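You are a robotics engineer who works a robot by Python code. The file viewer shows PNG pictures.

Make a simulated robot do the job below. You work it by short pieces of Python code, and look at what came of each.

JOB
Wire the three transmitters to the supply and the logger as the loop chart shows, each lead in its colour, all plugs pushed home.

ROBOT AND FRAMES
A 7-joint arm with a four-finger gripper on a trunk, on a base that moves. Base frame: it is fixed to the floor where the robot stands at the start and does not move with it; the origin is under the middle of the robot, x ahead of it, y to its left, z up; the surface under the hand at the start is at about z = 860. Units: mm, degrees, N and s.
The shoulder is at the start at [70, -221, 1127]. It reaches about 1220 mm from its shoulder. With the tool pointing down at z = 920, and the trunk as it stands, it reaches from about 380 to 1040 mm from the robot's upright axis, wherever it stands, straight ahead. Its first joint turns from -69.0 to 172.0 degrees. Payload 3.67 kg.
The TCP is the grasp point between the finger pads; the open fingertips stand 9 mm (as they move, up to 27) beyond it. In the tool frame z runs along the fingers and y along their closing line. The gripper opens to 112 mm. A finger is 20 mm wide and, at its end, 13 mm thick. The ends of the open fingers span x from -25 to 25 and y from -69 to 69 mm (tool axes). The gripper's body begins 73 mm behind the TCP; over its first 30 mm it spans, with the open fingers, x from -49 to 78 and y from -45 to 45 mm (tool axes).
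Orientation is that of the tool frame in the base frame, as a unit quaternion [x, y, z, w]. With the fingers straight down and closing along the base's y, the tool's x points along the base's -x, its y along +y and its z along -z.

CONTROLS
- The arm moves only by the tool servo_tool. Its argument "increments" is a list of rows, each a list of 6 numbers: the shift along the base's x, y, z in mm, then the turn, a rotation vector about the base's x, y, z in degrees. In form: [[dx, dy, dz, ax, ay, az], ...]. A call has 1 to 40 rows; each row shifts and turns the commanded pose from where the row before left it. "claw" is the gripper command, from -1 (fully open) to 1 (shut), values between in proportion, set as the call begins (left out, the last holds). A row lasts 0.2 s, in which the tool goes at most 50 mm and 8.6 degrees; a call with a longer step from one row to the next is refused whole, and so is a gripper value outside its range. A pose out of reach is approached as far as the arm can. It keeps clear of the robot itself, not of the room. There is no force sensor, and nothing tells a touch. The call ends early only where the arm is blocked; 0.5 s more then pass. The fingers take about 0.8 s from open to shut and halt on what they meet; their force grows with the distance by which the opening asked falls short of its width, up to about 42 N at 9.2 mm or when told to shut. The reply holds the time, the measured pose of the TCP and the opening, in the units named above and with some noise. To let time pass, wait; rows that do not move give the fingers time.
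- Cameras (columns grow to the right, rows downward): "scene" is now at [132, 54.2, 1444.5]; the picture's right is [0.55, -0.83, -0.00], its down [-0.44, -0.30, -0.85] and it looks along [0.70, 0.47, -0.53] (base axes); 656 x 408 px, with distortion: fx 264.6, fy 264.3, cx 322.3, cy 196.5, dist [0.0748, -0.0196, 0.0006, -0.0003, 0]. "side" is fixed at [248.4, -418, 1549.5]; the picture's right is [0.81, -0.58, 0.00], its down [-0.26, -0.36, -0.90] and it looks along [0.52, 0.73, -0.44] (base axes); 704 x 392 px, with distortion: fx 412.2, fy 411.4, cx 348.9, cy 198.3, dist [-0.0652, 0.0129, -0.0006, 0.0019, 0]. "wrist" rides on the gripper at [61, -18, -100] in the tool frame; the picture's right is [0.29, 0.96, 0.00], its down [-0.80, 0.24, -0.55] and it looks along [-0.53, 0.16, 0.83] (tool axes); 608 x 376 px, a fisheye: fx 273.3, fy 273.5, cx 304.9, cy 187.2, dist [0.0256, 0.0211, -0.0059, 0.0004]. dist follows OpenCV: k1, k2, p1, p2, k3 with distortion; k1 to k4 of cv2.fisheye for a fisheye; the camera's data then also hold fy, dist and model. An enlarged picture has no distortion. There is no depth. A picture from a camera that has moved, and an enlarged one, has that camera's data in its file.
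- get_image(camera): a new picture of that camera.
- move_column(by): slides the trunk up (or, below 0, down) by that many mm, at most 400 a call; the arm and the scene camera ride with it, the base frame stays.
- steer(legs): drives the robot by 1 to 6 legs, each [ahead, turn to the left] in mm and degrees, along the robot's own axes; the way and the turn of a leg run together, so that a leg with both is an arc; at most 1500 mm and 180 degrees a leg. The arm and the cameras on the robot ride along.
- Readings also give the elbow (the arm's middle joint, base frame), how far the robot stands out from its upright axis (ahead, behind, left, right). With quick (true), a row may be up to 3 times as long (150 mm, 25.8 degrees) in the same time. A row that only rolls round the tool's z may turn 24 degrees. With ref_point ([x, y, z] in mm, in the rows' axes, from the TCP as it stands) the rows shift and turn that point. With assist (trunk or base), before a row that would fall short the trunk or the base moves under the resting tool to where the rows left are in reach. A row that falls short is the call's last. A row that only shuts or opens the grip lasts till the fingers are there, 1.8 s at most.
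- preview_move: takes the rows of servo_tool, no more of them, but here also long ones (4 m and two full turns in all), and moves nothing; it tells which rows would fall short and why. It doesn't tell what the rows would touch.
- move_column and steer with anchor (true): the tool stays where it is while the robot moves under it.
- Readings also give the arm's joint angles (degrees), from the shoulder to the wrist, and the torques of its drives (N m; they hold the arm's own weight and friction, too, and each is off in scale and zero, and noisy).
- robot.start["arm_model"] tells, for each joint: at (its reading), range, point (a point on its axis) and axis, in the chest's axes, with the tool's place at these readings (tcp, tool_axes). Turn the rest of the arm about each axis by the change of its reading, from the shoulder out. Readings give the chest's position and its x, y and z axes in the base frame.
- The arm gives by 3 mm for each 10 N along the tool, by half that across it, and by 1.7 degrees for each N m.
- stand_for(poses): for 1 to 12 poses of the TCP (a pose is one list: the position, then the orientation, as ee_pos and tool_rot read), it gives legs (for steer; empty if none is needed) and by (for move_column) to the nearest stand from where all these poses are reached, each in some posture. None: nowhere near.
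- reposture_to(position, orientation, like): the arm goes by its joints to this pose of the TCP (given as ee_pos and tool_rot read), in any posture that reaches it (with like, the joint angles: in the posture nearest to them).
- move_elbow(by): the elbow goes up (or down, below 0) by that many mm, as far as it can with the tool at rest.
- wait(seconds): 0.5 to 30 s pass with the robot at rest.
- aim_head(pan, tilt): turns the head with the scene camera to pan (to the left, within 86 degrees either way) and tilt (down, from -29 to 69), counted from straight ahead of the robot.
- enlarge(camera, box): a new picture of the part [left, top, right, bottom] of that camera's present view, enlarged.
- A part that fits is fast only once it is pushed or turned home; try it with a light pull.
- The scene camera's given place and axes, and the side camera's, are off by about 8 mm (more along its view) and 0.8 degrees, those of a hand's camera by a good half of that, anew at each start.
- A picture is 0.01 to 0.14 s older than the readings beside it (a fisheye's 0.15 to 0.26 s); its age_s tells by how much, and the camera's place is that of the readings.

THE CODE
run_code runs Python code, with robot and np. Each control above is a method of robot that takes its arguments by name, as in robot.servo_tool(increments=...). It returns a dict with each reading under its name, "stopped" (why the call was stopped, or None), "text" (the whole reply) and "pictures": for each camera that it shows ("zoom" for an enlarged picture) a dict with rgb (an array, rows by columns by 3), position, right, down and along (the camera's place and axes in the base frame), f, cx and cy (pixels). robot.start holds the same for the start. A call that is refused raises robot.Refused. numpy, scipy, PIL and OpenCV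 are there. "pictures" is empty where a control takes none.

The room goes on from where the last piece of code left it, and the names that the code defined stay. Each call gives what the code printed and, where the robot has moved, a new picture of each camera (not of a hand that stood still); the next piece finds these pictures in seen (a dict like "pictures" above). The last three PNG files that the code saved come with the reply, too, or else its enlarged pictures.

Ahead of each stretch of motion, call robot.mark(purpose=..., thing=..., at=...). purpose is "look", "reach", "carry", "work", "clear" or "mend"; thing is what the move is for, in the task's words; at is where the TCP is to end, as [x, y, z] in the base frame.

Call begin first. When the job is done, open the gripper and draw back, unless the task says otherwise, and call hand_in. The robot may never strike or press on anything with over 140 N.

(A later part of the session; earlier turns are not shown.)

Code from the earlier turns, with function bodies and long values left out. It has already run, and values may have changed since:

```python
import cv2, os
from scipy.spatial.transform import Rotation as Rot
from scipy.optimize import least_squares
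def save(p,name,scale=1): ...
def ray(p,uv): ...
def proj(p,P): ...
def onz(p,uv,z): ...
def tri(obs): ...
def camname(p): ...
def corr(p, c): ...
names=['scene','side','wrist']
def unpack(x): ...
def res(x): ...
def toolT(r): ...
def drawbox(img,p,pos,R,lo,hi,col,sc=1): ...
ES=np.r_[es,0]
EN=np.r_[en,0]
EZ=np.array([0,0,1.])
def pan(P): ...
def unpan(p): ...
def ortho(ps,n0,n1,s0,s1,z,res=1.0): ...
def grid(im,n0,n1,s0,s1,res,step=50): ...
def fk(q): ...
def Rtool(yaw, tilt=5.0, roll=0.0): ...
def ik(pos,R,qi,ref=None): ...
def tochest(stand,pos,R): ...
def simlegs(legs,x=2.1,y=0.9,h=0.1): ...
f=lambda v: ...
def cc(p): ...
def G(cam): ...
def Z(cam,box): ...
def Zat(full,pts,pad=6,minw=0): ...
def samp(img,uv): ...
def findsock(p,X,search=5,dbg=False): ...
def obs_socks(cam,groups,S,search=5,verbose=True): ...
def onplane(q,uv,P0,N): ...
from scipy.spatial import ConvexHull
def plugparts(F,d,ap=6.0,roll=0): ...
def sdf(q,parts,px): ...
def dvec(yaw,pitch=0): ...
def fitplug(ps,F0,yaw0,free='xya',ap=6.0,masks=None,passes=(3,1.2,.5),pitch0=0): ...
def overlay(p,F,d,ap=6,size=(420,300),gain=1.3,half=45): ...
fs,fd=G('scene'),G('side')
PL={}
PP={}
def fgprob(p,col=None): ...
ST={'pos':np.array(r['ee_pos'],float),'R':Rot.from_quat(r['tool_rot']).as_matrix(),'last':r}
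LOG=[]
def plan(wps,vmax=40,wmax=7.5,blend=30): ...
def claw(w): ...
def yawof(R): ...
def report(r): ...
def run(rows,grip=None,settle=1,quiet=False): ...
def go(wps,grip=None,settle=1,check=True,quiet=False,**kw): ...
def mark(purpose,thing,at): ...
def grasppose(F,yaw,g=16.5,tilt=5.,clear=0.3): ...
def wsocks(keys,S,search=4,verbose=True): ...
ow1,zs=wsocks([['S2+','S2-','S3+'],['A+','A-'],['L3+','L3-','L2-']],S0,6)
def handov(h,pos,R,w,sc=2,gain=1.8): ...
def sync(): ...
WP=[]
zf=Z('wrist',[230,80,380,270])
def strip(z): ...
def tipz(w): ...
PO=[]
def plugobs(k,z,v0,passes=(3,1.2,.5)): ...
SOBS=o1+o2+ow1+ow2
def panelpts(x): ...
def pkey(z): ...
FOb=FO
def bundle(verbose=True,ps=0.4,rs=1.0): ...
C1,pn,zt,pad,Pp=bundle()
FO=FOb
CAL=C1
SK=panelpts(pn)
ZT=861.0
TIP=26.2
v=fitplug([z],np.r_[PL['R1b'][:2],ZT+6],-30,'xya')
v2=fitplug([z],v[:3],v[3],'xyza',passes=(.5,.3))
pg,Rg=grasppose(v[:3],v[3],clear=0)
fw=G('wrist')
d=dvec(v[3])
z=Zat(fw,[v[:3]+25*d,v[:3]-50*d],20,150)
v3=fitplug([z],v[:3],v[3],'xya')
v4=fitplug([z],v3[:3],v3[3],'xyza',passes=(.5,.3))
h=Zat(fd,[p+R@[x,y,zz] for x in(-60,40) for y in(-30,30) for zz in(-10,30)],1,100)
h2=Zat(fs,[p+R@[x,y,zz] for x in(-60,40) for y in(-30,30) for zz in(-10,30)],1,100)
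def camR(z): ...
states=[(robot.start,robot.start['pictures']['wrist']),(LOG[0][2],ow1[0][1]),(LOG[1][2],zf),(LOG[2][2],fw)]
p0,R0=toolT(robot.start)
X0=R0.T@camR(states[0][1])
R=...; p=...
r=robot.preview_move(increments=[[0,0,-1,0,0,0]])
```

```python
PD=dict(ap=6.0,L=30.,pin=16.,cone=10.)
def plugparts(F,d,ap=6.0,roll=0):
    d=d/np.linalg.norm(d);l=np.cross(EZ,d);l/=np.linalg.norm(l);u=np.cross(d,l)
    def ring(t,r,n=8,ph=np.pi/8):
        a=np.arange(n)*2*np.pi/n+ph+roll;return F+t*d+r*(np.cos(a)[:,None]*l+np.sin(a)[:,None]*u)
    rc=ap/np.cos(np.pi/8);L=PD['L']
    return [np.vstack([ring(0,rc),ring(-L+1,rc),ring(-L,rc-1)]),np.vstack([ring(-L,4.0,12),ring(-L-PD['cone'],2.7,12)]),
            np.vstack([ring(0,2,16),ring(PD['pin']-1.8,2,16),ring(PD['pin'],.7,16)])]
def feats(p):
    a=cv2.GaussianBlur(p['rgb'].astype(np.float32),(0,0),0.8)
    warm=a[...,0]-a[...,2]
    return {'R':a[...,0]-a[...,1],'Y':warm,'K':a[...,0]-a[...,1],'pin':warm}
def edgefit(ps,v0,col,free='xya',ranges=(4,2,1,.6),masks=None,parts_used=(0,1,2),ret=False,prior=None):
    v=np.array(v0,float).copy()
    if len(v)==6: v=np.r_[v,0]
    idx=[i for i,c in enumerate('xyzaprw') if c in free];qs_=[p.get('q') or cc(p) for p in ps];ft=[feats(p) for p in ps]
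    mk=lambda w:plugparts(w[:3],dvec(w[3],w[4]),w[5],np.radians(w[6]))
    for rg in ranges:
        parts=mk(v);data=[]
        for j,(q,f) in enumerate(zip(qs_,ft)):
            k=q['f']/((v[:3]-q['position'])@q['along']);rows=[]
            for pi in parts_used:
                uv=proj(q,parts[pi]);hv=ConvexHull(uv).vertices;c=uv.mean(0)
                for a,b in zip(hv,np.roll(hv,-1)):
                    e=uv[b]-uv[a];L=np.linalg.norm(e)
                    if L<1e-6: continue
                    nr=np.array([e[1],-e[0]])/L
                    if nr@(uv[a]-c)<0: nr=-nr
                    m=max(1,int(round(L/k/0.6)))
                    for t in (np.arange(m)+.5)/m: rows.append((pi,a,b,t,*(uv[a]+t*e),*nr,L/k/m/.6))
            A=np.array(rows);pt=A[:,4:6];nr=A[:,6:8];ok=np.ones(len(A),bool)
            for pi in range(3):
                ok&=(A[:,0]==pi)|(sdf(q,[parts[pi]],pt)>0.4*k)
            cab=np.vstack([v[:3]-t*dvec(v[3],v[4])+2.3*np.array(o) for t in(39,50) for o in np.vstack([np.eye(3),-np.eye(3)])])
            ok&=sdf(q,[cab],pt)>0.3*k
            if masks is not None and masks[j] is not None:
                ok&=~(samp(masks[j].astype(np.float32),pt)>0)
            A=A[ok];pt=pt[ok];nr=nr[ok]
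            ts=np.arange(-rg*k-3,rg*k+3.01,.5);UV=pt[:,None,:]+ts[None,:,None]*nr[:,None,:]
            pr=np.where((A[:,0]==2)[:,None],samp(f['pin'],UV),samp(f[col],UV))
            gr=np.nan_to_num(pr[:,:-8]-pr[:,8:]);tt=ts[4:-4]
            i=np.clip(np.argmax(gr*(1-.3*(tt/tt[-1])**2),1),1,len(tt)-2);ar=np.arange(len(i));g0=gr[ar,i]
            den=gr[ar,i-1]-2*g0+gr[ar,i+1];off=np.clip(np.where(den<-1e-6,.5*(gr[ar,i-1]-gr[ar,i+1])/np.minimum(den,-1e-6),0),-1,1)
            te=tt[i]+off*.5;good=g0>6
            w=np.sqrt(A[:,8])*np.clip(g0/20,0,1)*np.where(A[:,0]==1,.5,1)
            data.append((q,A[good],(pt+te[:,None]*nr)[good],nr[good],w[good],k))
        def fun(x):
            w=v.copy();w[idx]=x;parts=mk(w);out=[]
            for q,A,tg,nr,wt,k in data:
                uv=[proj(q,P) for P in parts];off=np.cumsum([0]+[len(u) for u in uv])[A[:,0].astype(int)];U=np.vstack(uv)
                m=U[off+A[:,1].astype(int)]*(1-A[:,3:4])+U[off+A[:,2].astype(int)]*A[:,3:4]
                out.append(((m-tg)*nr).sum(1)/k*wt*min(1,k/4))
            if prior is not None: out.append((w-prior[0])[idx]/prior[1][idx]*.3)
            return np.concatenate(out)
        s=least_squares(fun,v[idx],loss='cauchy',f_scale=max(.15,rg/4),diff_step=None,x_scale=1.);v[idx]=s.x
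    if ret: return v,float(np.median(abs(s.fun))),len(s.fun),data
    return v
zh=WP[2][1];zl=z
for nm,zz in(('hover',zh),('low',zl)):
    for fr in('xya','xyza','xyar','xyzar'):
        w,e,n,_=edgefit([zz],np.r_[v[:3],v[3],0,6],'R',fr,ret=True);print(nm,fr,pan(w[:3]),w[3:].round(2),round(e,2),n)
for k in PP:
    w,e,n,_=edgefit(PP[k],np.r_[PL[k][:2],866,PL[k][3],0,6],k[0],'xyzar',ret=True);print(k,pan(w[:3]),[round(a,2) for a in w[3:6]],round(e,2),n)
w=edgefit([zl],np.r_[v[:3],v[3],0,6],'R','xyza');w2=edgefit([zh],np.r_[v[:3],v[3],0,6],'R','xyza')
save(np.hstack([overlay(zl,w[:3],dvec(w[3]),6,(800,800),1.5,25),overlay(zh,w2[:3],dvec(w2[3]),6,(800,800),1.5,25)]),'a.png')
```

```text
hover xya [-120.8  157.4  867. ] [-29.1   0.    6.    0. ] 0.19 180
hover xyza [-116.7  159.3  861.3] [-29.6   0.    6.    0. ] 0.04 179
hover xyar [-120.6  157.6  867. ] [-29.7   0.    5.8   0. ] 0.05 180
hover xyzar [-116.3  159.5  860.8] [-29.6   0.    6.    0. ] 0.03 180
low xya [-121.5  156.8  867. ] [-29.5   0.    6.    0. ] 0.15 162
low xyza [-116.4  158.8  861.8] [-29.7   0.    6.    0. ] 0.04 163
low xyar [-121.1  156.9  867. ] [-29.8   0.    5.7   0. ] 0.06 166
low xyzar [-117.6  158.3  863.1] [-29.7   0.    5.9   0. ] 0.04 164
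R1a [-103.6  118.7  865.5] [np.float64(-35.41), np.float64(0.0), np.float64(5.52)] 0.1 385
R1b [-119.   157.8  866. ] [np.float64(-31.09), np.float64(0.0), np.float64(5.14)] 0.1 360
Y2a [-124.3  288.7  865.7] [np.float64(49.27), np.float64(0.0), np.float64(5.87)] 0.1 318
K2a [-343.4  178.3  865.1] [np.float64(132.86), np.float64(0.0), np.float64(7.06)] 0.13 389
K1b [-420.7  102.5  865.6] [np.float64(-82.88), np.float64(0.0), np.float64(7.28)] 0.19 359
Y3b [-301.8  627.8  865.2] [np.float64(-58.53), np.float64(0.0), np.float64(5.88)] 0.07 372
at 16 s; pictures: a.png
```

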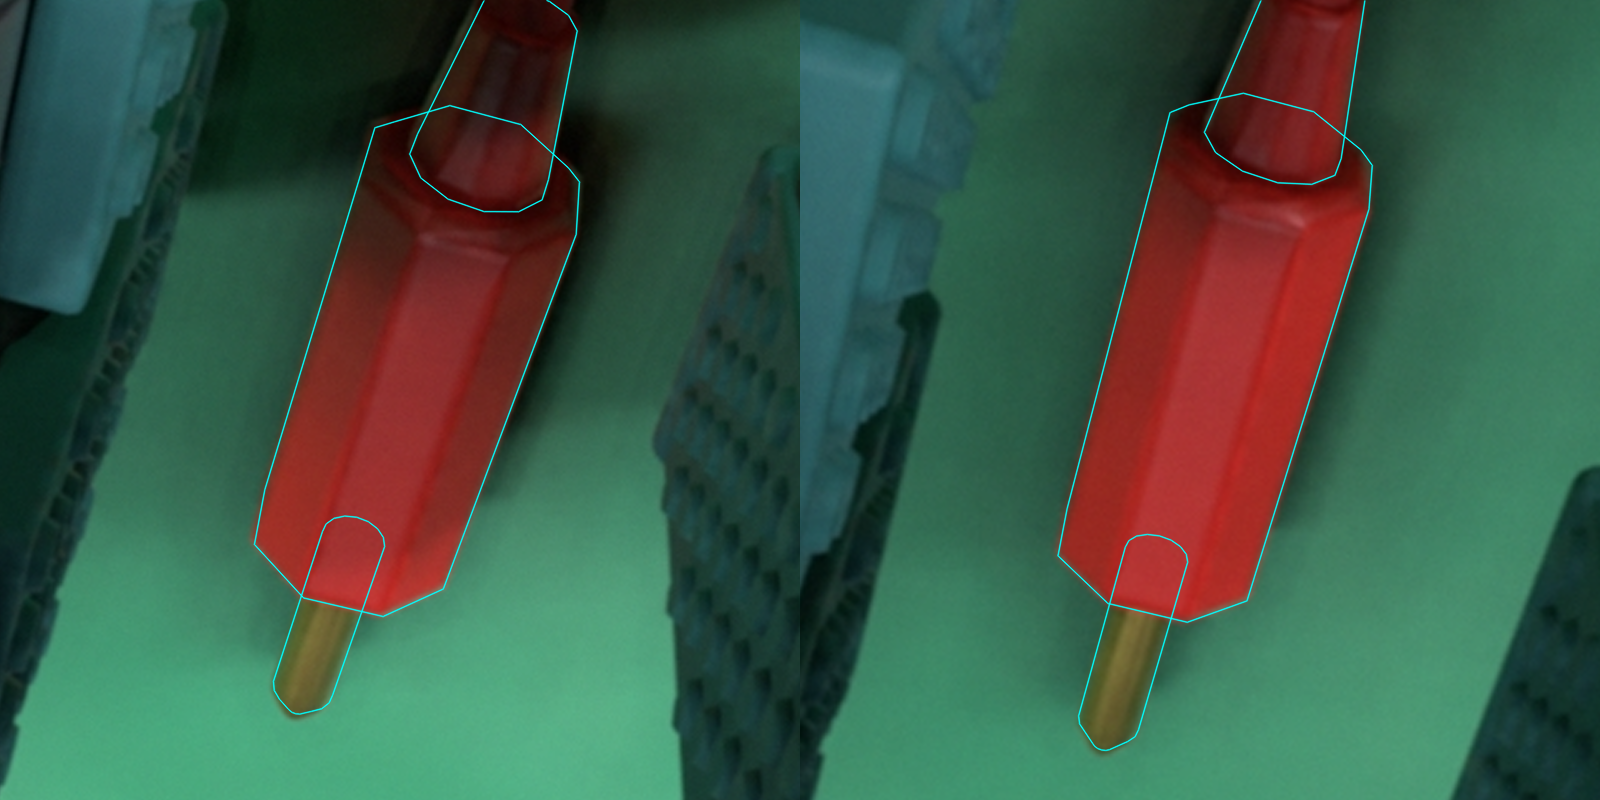

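```python
def setX():
    global XR,XP
    p,R=FO[0][3];q=corr(FO[0][1],CAL['wrist']);XR=R.T@camR(q);XP=R.T@(q['position']-p)
setX();print(XP)
def vtool(z):
    q=cc(z);R=camR(q)@XR.T;u,_,vt=np.linalg.svd(R);R=u@vt
    return q['position']-R@XP,R
def rebase(z=None):
    # the commanded pose is taken to be where the wrist camera says the tool is
    z=z or G('wrist');ST['pos'],ST['R']=vtool(z);return z
def vrep():
    z=G('wrist');p,R=vtool(z);e=p-ST['pos'];print('   vtool',pan(p),'err',np.array([e@EN,e@ES,e[2]]),'rot',np.degrees(Rot.from_matrix(R@ST['R'].T).as_rotvec()),'tq',ST['last']['joint torques']);return z
rebase(fw);print(pan(ST['pos']))
F=unpan([-118.4,158.1,864.2]);ZT=858.6
pg,Rg=grasppose(F,-29.7,clear=0);print(pan(pg))
r=go([(pg,Rg)],settle=2,vmax=5);fw=vrep()
z=Zat(fw,[F+25*d,F-50*d],20,150);w=edgefit([z],np.r_[F,-29.7,0,6],'R','xyza');p,R=vtool(z);print(pan(w[:3]),w[3],(w[:3]-p)@R)
h=Zat(fd,[p+R@[x,y,zz] for x in(-60,40) for y in(-30,30) for zz in(-10,30)],1,100)
h2=Zat(fs,[p+R@[x,y,zz] for x in(-60,40) for y in(-30,30) for zz in(-10,30)],1,100)
save(handov(h,p,R,27.7),'b.png');save(handov(h2,p,R,27.7),'c.png')
```

```text
[ 59.3 -13.3 -93.1]
[-158.8  136.2  894.8]
[-156.3  136.5  886.9]
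t 17.2 tcp [-156.7  139.5  891.1] err(n,s,z) [-0.3  3.1  4.2] rot [-0.   0.   0.4] grip 27.7 q [139   8  15 111 -39 -33  84] chest z 1125.6 
   vtool [-154.9  138.   889.7] err [1.5 1.6 2.8] rot [-0.1 -0.1  0.2] tq [50.05, 1.54, 2.7, -10.68, 0.03, -0.21, -0.04]
[-114.5  159.4  861.6] -29.73333361679418 [-43.    1.3  32. ]
at 17 s; pictures: scene, wrist, side, b.png, c.png
```

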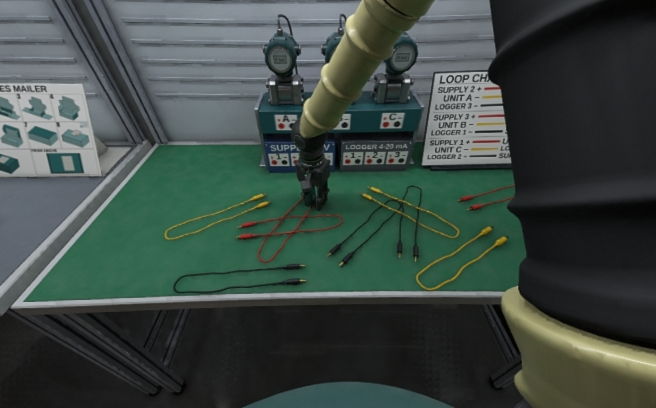

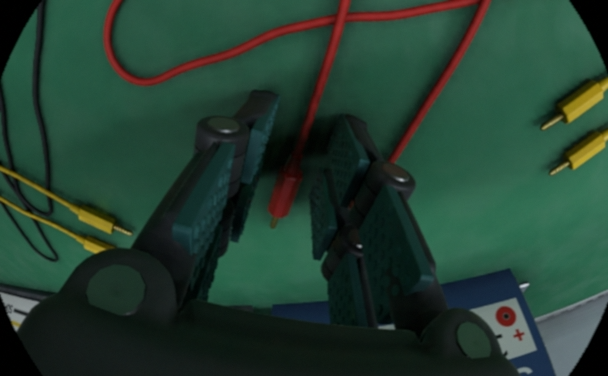

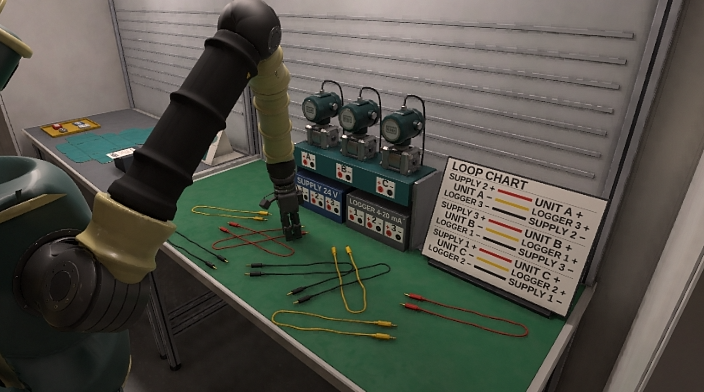

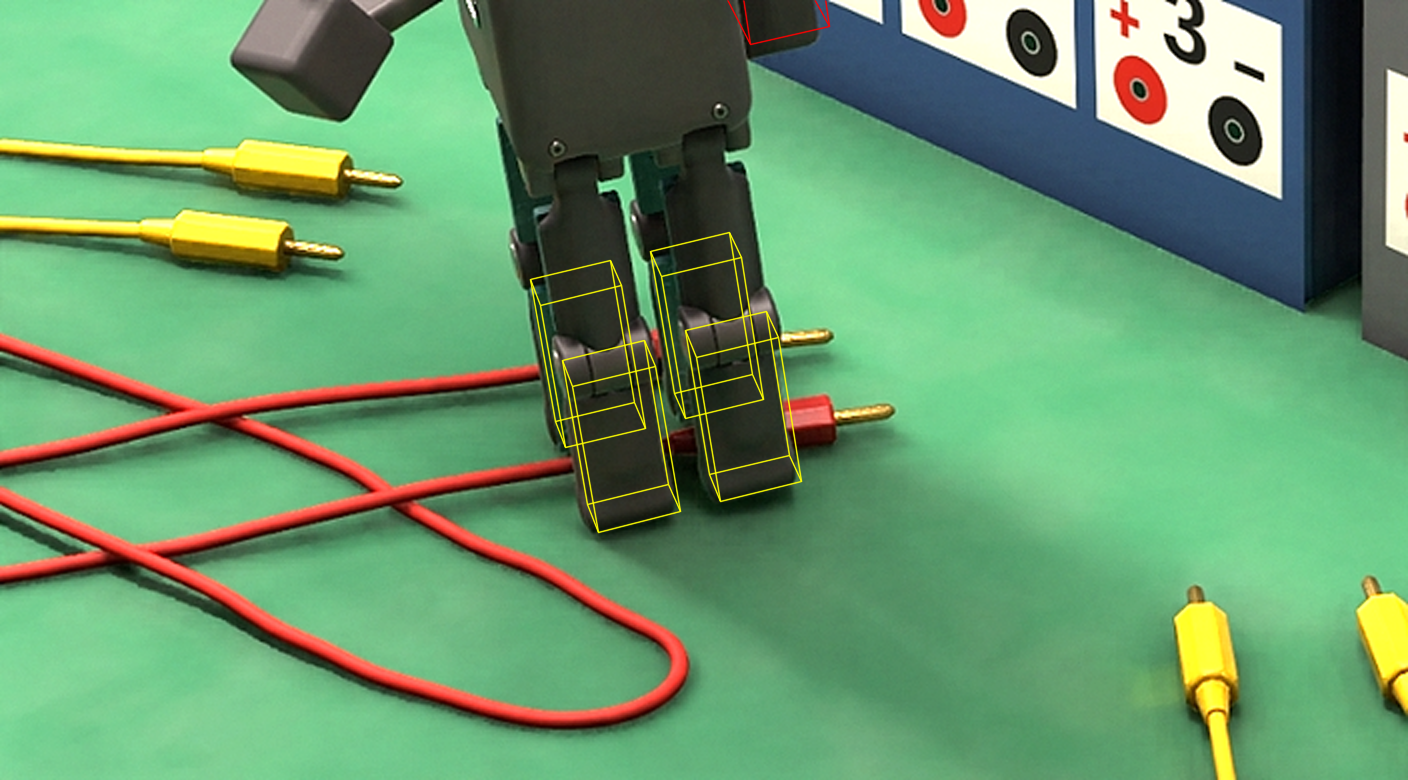

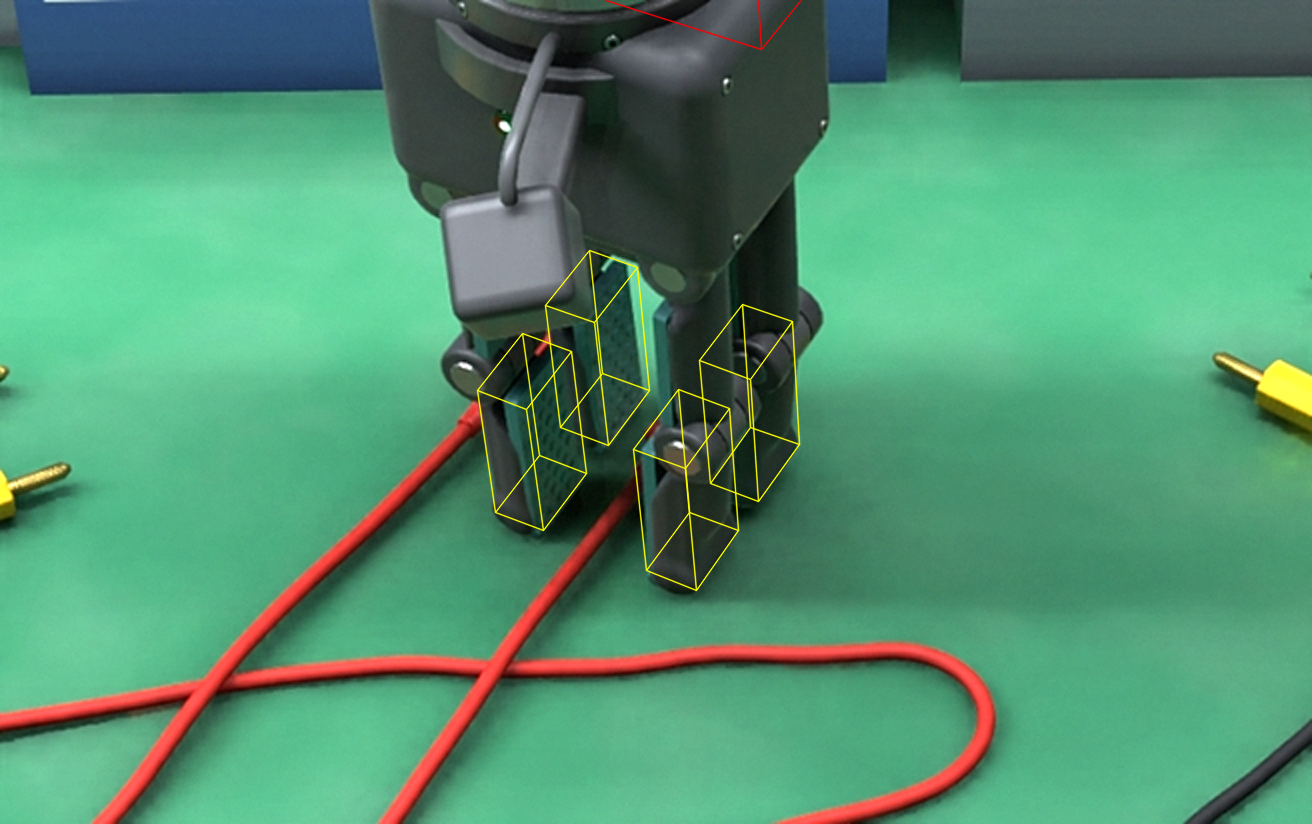

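```python
zprev=z;hprev=h
r=go([(ST['pos']+[0,0,-3],ST['R'])],settle=2,vmax=5);fw=vrep()
z=Zat(fw,[F+25*d,F-50*d],20,150);w=edgefit([z],w,'R','xyza');p,R=vtool(z);print(pan(w[:3]),w[3],[round(a,2) for a in (w[:3]-p)@R])
p0,R0=vtool(hprev and zprev)
h=Zat(fd,[p0+R0@[x,y,zz] for x in(-60,40) for y in(-30,30) for zz in(-10,30)],1,100)
def shift(a,b,box):
    x0,y0,x1,y1=box;A=cv2.cvtColor(a['rgb'],cv2.COLOR_RGB2GRAY).astype(np.float32);B=cv2.cvtColor(b['rgb'],cv2.COLOR_RGB2GRAY).astype(np.float32)
    m=cv2.matchTemplate(B[y0-15:y1+15,x0-15:x1+15],A[y0:y1,x0:x1],cv2.TM_CCOEFF_NORMED);m=cv2.resize(m,None,fx=10,fy=10,interpolation=cv2.INTER_CUBIC)
    i=np.unravel_index(m.argmax(),m.shape);return (np.array(i[::-1])+.5)/10-.5-15
print(shift(hprev,h,(265,30,370,140)),shift(hprev,h,(280,150,380,240)),'px of',1130/h['f'])
save(handov(h,p,R,27.7),'b.png')
```

```text
t 18.1 tcp [-156.6  139.5  890.9] err(n,s,z) [-0.2  3.1  7. ] rot [0.1 0.2 0.4] grip 27.7 q [139   8  15 110 -39 -33  84] chest z 1126.7 
   vtool [-154.6  137.3  889.2] err [1.7 0.9 5.3] rot [-0.   0.2  0.2] tq [43.98, 0.81, 2.17, -8.98, 0.05, 0.01, -0.1]
[-114.5  158.7  861.3] -29.76124636633442 [np.float64(-42.97), np.float64(1.24), np.float64(31.63)]
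[0.9 0.2] [0.4 0.2] px of 0.42521166509877706
at 18 s; pictures: scene, wrist, side, b.png
```

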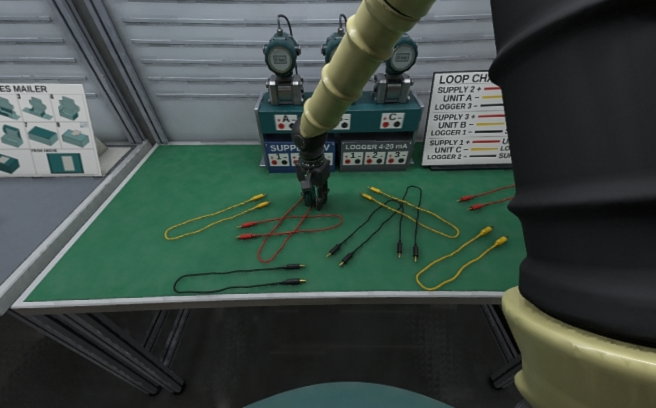

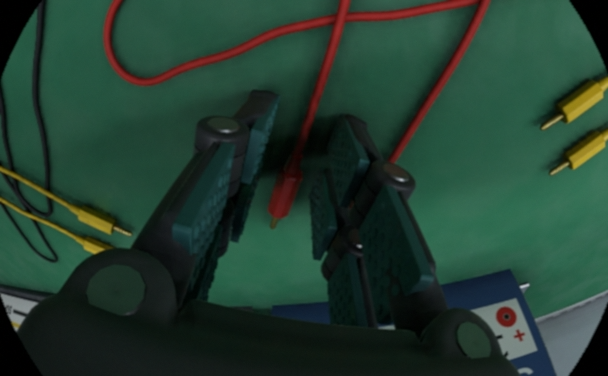

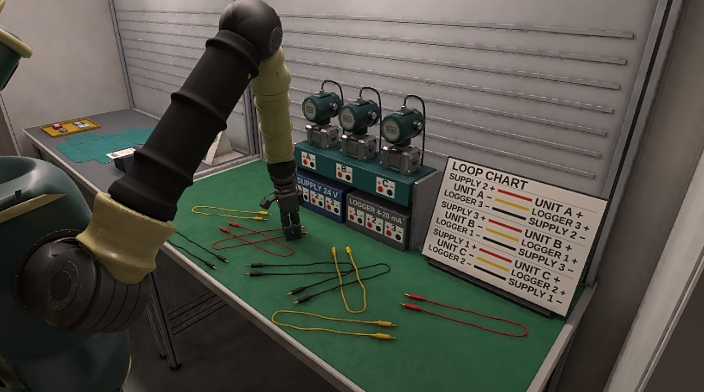

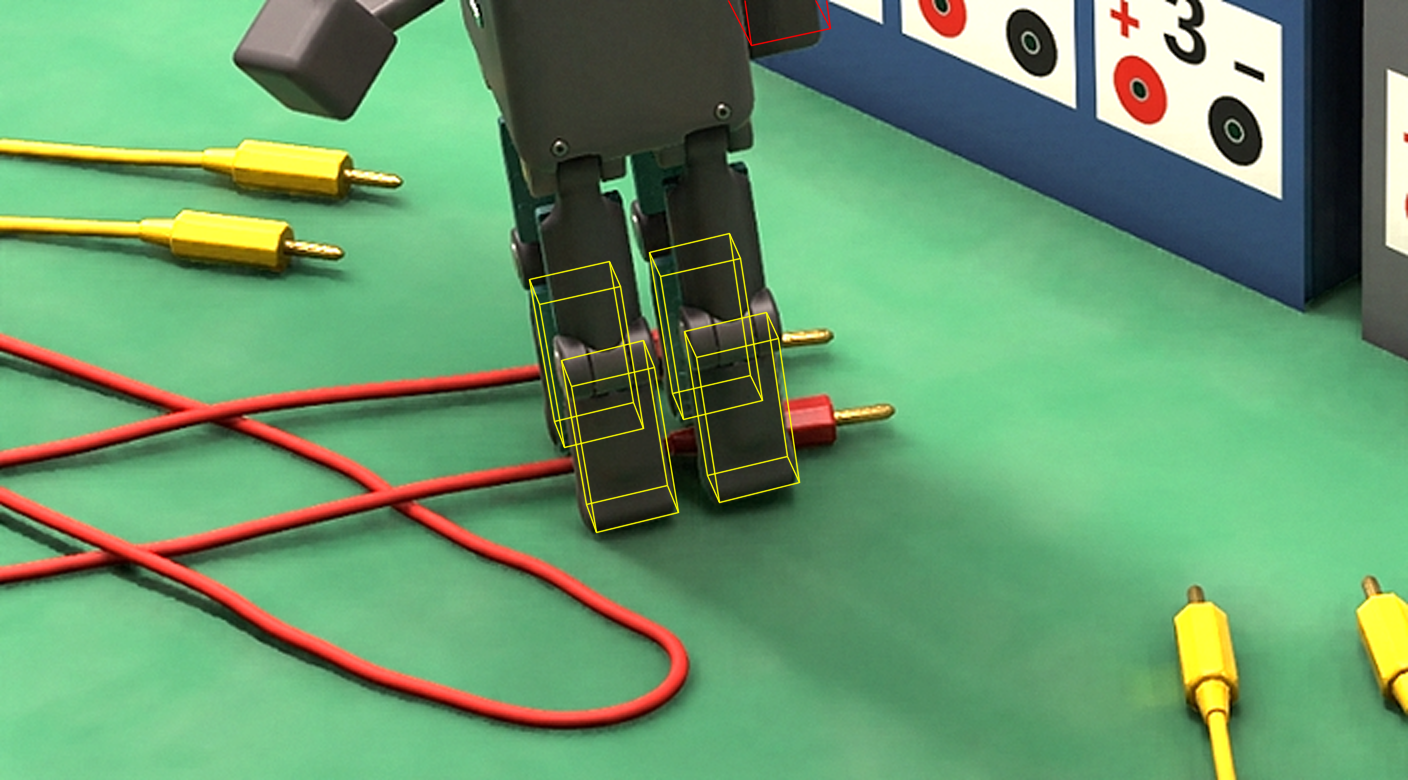

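```python
mark('reach','red lead, first plug (for SUPPLY 3 +)',ST['pos'])
r=go([(ST['pos']+[0,0,3.7]-1.5*dvec(-29.7),ST['R'])],settle=0,vmax=5)
r=run([[0]*6],grip=2.5,settle=0);print(r['joint torques'])
fw=G('wrist');z=Z('wrist',[240,130,350,260]);p,R=toolT(r)
h=Zat(fd,[p+R@[x,y,zz] for x in(-60,40) for y in(-30,30) for zz in(-10,30)],1,100)
h2=Zat(fs,[p+R@[x,y,zz] for x in(-60,40) for y in(-30,30) for zz in(-10,30)],1,100)
def br(p,g=1.8): return np.clip(p['rgb']*g,0,255).astype(np.uint8)
save(br(z),'a.png',1.5);save(br(h),'b.png',2);save(br(h2),'c.png',2)
```

```text
t 18.9 tcp [-156.8  139.   891.1] err(n,s,z) [0.8 3.3 3.5] rot [-0.   0.   0.4] grip 27.7 q [139   8  15 111 -39 -33  84] chest z 1127.1 
t 19.6 tcp [-157.4  138.7  888.2] err(n,s,z) [0.2 3.  0.6] rot [-0.  -0.1  0.5] grip 11.9 q [139   8  15 111 -39 -33  84] chest z 1127.2 
[51.6, 1.24, 2.21, -10.75, -0.08, -0.16, -0.01]
at 20 s; pictures: scene, wrist, side, a.png, b.png, c.png
```

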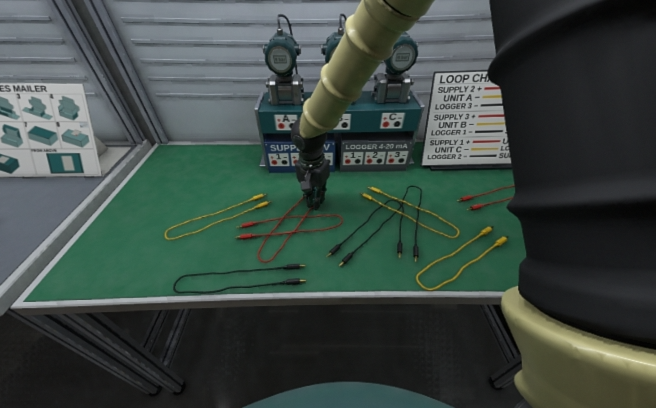

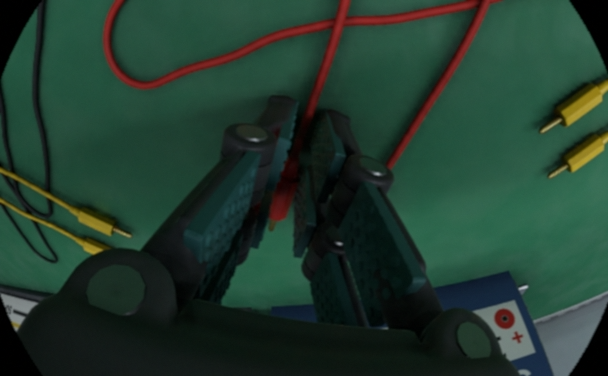

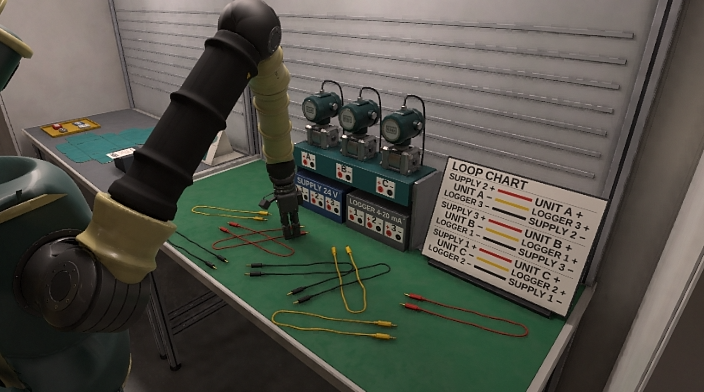

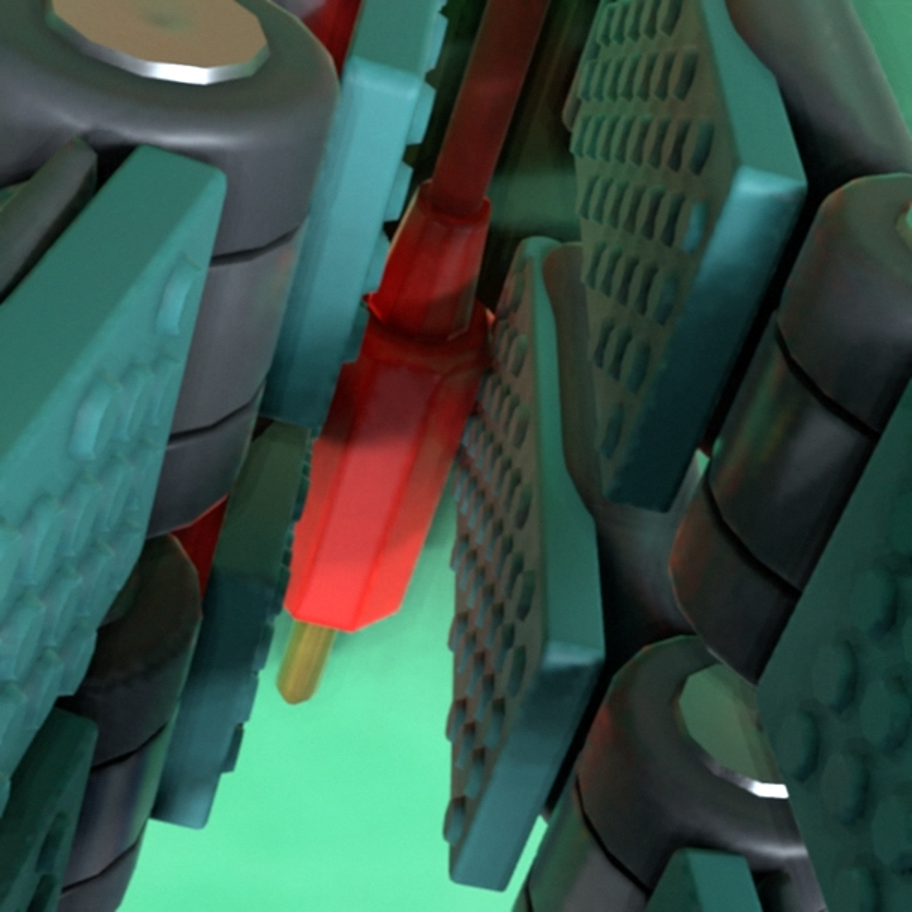

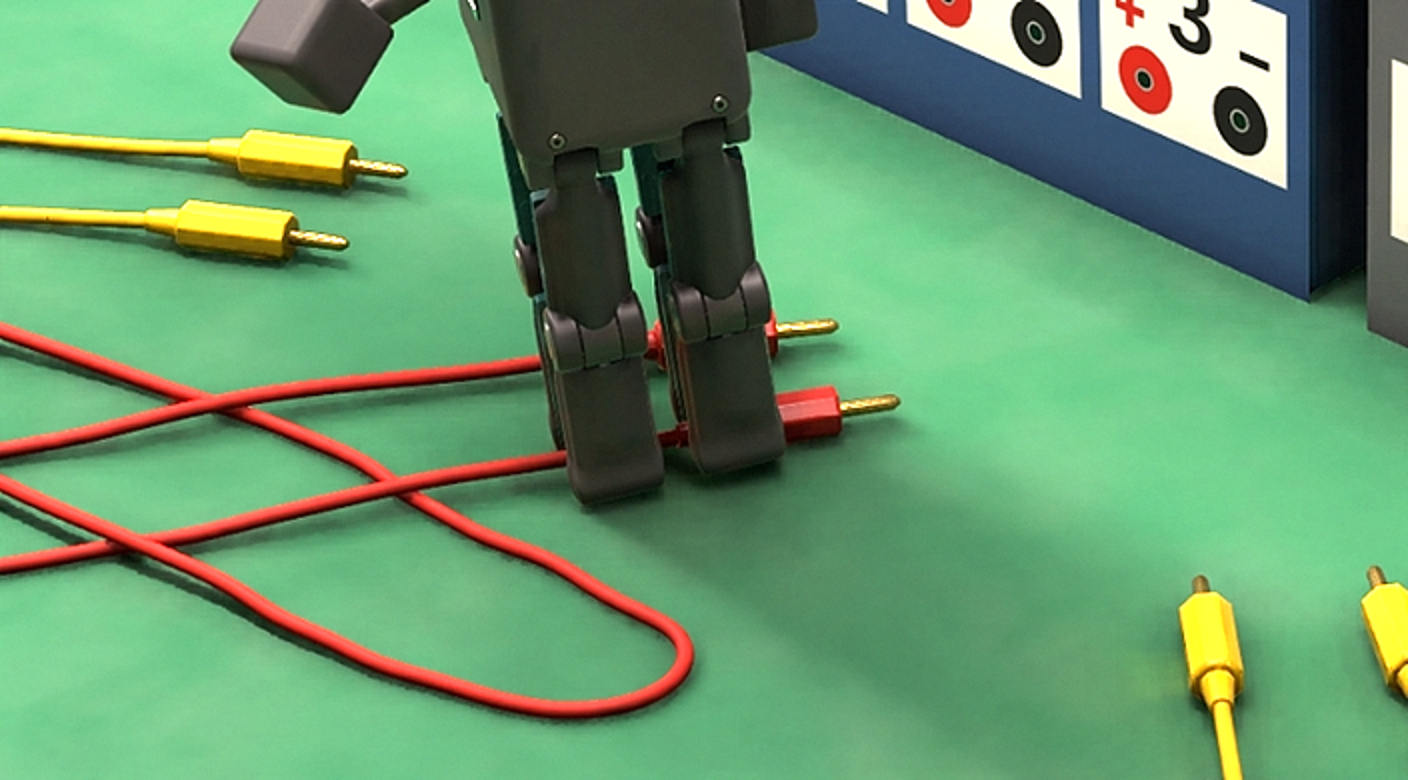

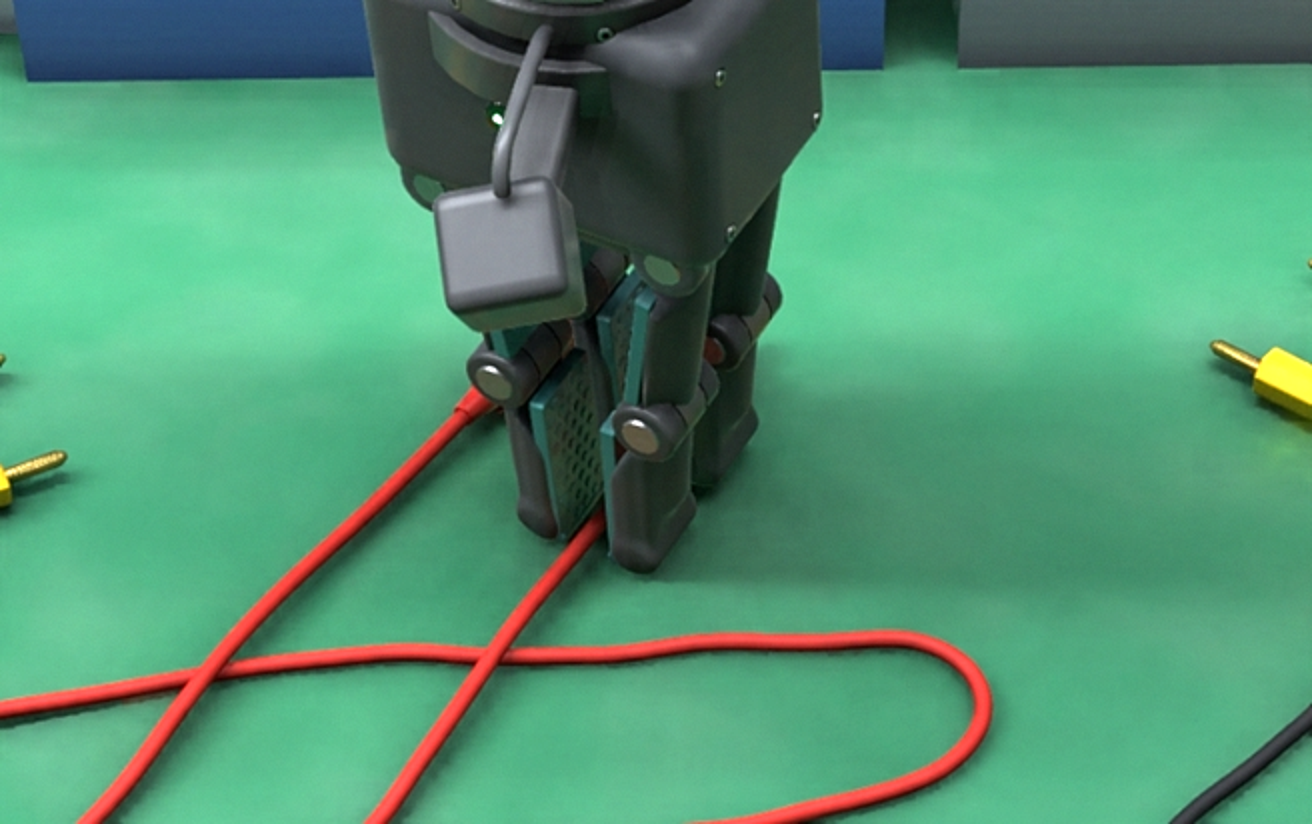

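```python
for c,Rc_,r_ in LOG:
    p,R=toolT(r_);pc=np.array(r_['chest position']);Rc=np.array(r_['chest axes']).T
    pf,Rf,_,_=fk(np.radians(r_['joint angles']));pf=pc+Rc@pf
    print(pan(p),pan(pf),r_['joint angles'],r_['chest position'],r_['chest axes'][2],r_['grip_width'])
print(pan(vtool(fw)[0]))
w=edgefit([z],np.r_[F,-29.7,0,6],'R','xyza',parts_used=(0,2));p,R=vtool(z);print((w[:3]-p)@R,w[3])
save(overlay(z,w[:3],dvec(w[3]),6,(800,800),1.5,25),'a.png')
```

```text
[-233.7   84.  1130.3] [-234.2   82.2 1129.7] [156.3, 15.5, 30.2, 111.1, -32.4, -56.9, 69.0] [41.4, 392.9, 1125.8] [0.0, -0.0003, 1.0] 27.7
[-160.8  134.8  932.1] [-161.7  134.8  931.4] [142.5, 9.2, 16.5, 111.0, -36.7, -37.0, 84.0] [41.9, 393.0, 1125.6] [0.0005, -0.0002, 1.0] 27.7
[-158.4  138.1  894.9] [-158.9  137.1  893.3] [139.4, 8.2, 15.3, 111.1, -38.9, -33.0, 84.4] [41.8, 392.9, 1125.5] [0.0004, -0.0003, 1.0] 27.7
[-156.7  139.5  891.1] [-156.2  138.4  888.5] [138.8, 8.3, 15.1, 110.7, -38.9, -32.8, 84.1] [41.4, 393.0, 1125.6] [0.0001, -0.0002, 1.0] 27.7
[-156.6  139.5  890.9] [-155.8  138.9  889.1] [138.6, 8.5, 15.2, 110.5, -38.7, -33.0, 83.8] [41.3, 392.4, 1126.7] [-0.0004, -0.0004, 1.0] 27.7
[-156.8  139.   891.1] [-156.8  138.7  890.5] [138.8, 8.3, 15.2, 110.6, -38.6, -33.0, 83.9] [41.4, 391.7, 1127.1] [0.0003, -0.0002, 1.0] 27.7
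[-157.4  138.7  888.2] [-158.2  138.4  889.5] [138.8, 8.1, 15.1, 110.8, -38.7, -32.7, 84.0] [41.2, 391.8, 1127.2] [0.0001, -0.0001, 1.0] 11.9
[-157.6  136.6  889.2]
[-60.4   3.   49.1] -30.65922339479075
at 20 s; pictures: a.png
```

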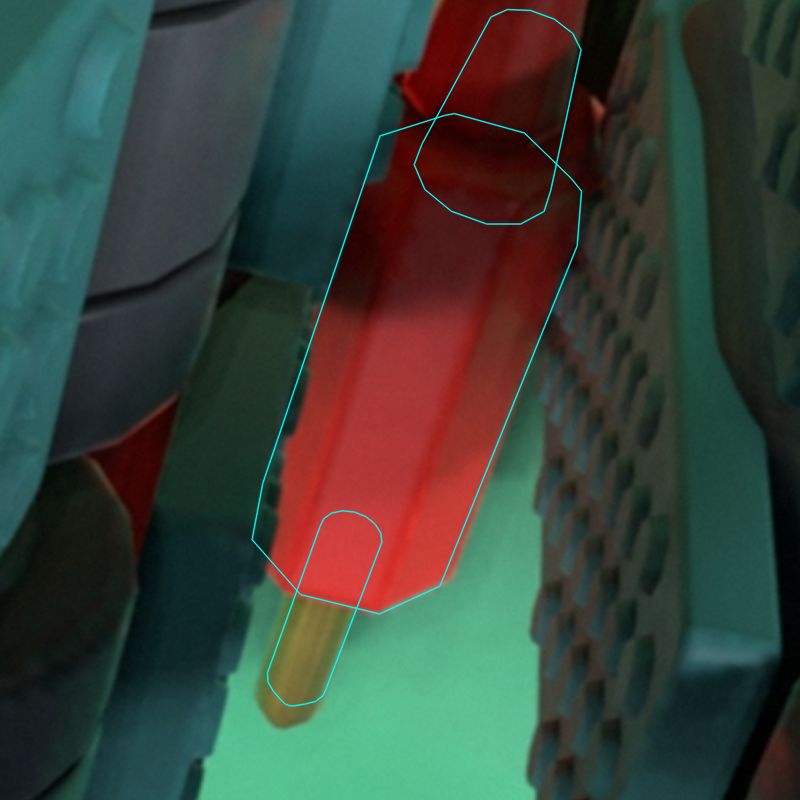

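```python
# restore the unbroken sum of commanded increments
ST['pos']=ST['pos']-(0.2*EN-2.6*ES-0.7*EZ)+(0.4*EN-0.3*ES)
print(pan(ST['pos']),np.degrees(Rot.from_matrix(toolT(ST['last'])[1]@ST['R'].T).as_rotvec()))
ST['R']=Rot.from_rotvec([0,0,np.radians(0.3)]).as_matrix()@ST['R']
ZP=865.6;ZC=889.8
def wcam(z,pose=None):
    p,R=pose or (ST['pos'],ST['R']);q=dict(z);q.pop('q',None);q['position']=p+R@XP;q['right'],q['down'],q['along']=(R@XR).T;return q
def fingermask(q,pose,w,sides=(-1,),shape=None,m=0.6):
    p,R=pose;M=np.zeros(q['rgb'].shape[:2],np.uint8)
    for sy in sides:
        for (x0,x1) in((-25.5,-4.5),(4.5,25.5)):
            c=np.array([[x,sy*y,zz] for x in(x0,x1) for zz,y0 in((TIP+1,w/2-m),(-18,w/2+1.0-m)) for y in(y0,y0+13)])
            uv=proj(q,p+c@R.T);cv2.fillConvexPoly(M,np.round(uv[ConvexHull(uv).vertices]).astype(np.int32),1)
    return M>0
PD['pin']=16.3
def inhand(col,z=None,F0=(-41,0,27.9),show=None):
    # plug pose in the tool frame from the wrist camera, taking the plug to lie as it did on the mat
    z=z or Z('wrist',[240,150,340,255]);pose=(np.array([0,0,ZC]),Rtool(0));q=wcam(z,pose);z=dict(z);z['q']=q
    M=fingermask(q,pose,11.9);F=pose[0]+pose[1]@np.array(F0,float);F[2]=ZP
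    w,e,n,_=edgefit([z],np.r_[F,0,0,5.9],col,'xya',masks=[M],parts_used=(0,2),ret=True,ranges=(3,1.5,.8,.5))
    Ft=(w[:3]-pose[0])@pose[1];dt=dvec(w[3])@pose[1]
    print('in hand F',[round(float(a),2) for a in Ft],'yaw',round(w[3],2),'res',round(e,2),n)
    return Ft,dt,overlay(z,w[:3],dvec(w[3]),5.9,(600,600),1.5,22)
_cc=lambda p:corr(p,CAL[p['cam']])
def cc(p): return p['q'] if 'q' in p else _cc(p)
Ft,dt,im=inhand('R',z)
def inspose(key,gap,Ft,tilt=5.,roll=0.,off=(0,0,0)):
    R=Rtool(0,tilt,roll);return SK[key]-EN*(16+gap)-R@Ft+off[0]*EN+off[1]*ES+off[2]*EZ,R
print({k:pan(SK[k]) for k in('S3+','A+')})
pp,Rp=inspose('S3+',9,Ft);print(pan(pp))
save(im,'a.png')
```

```text
[-157.5  138.   888.3] [-0.  -0.1  0.5]
in hand F [-41.89, 0.17, 27.96] yaw 0.33 res 0.04 81
{'S3+': array([  5.3, 144.4, 904.3]), 'A+': array([   5.1,   35.4, 1038.3])}
[-63.8 144.6 928.5]
at 20 s; pictures: a.png
```

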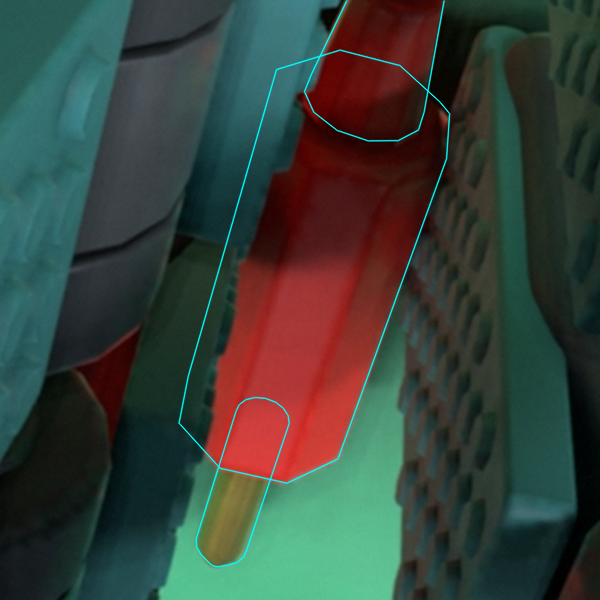

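```python
pp,Rp=inspose('S3+',12,Ft)
mark('carry','red lead, plug to SUPPLY 3 +',pp)
r=go([(ST['pos']+[0,0,30],ST['R']),(pp-25*EN,Rp),(pp,Rp)],settle=2,vmax=30,blend=20)
def views(key,w=100):
    S=SK[key];out={}
    for cam in('wrist','side','scene'):
        full=G(cam)
        if cam=='wrist': z=Z('wrist',[235,170,335,280]);z['q']=wcam(z)
        else: z=Zat(full,[S+12*ES+12*EZ,S-12*ES-12*EZ,S-55*EN],2,w)
        out[cam]=z
    return out
V=views('S3+')
Fw=ST['pos']+ST['R']@Ft;dw=ST['R']@dt
save(np.hstack([overlay(V[c],Fw+20*EN*0,dw,5.9,(640,640),1.5,50) for c in V]),'a.png')
save(br(V['wrist'],1.5),'b.png',1.5);save(br(V['side'],1.5),'c.png',2)
```

```text
t 21.7 tcp [-64.5 144.5 926.9] err(n,s,z) [ 2.3 -0.1 -1.6] rot [-0.   0.   0.3] grip 11.9 q [134  19  23  99 -46 -45  52] chest z 1127.5
at 22 s; pictures: scene, wrist, side, a.png, b.png, c.png
```

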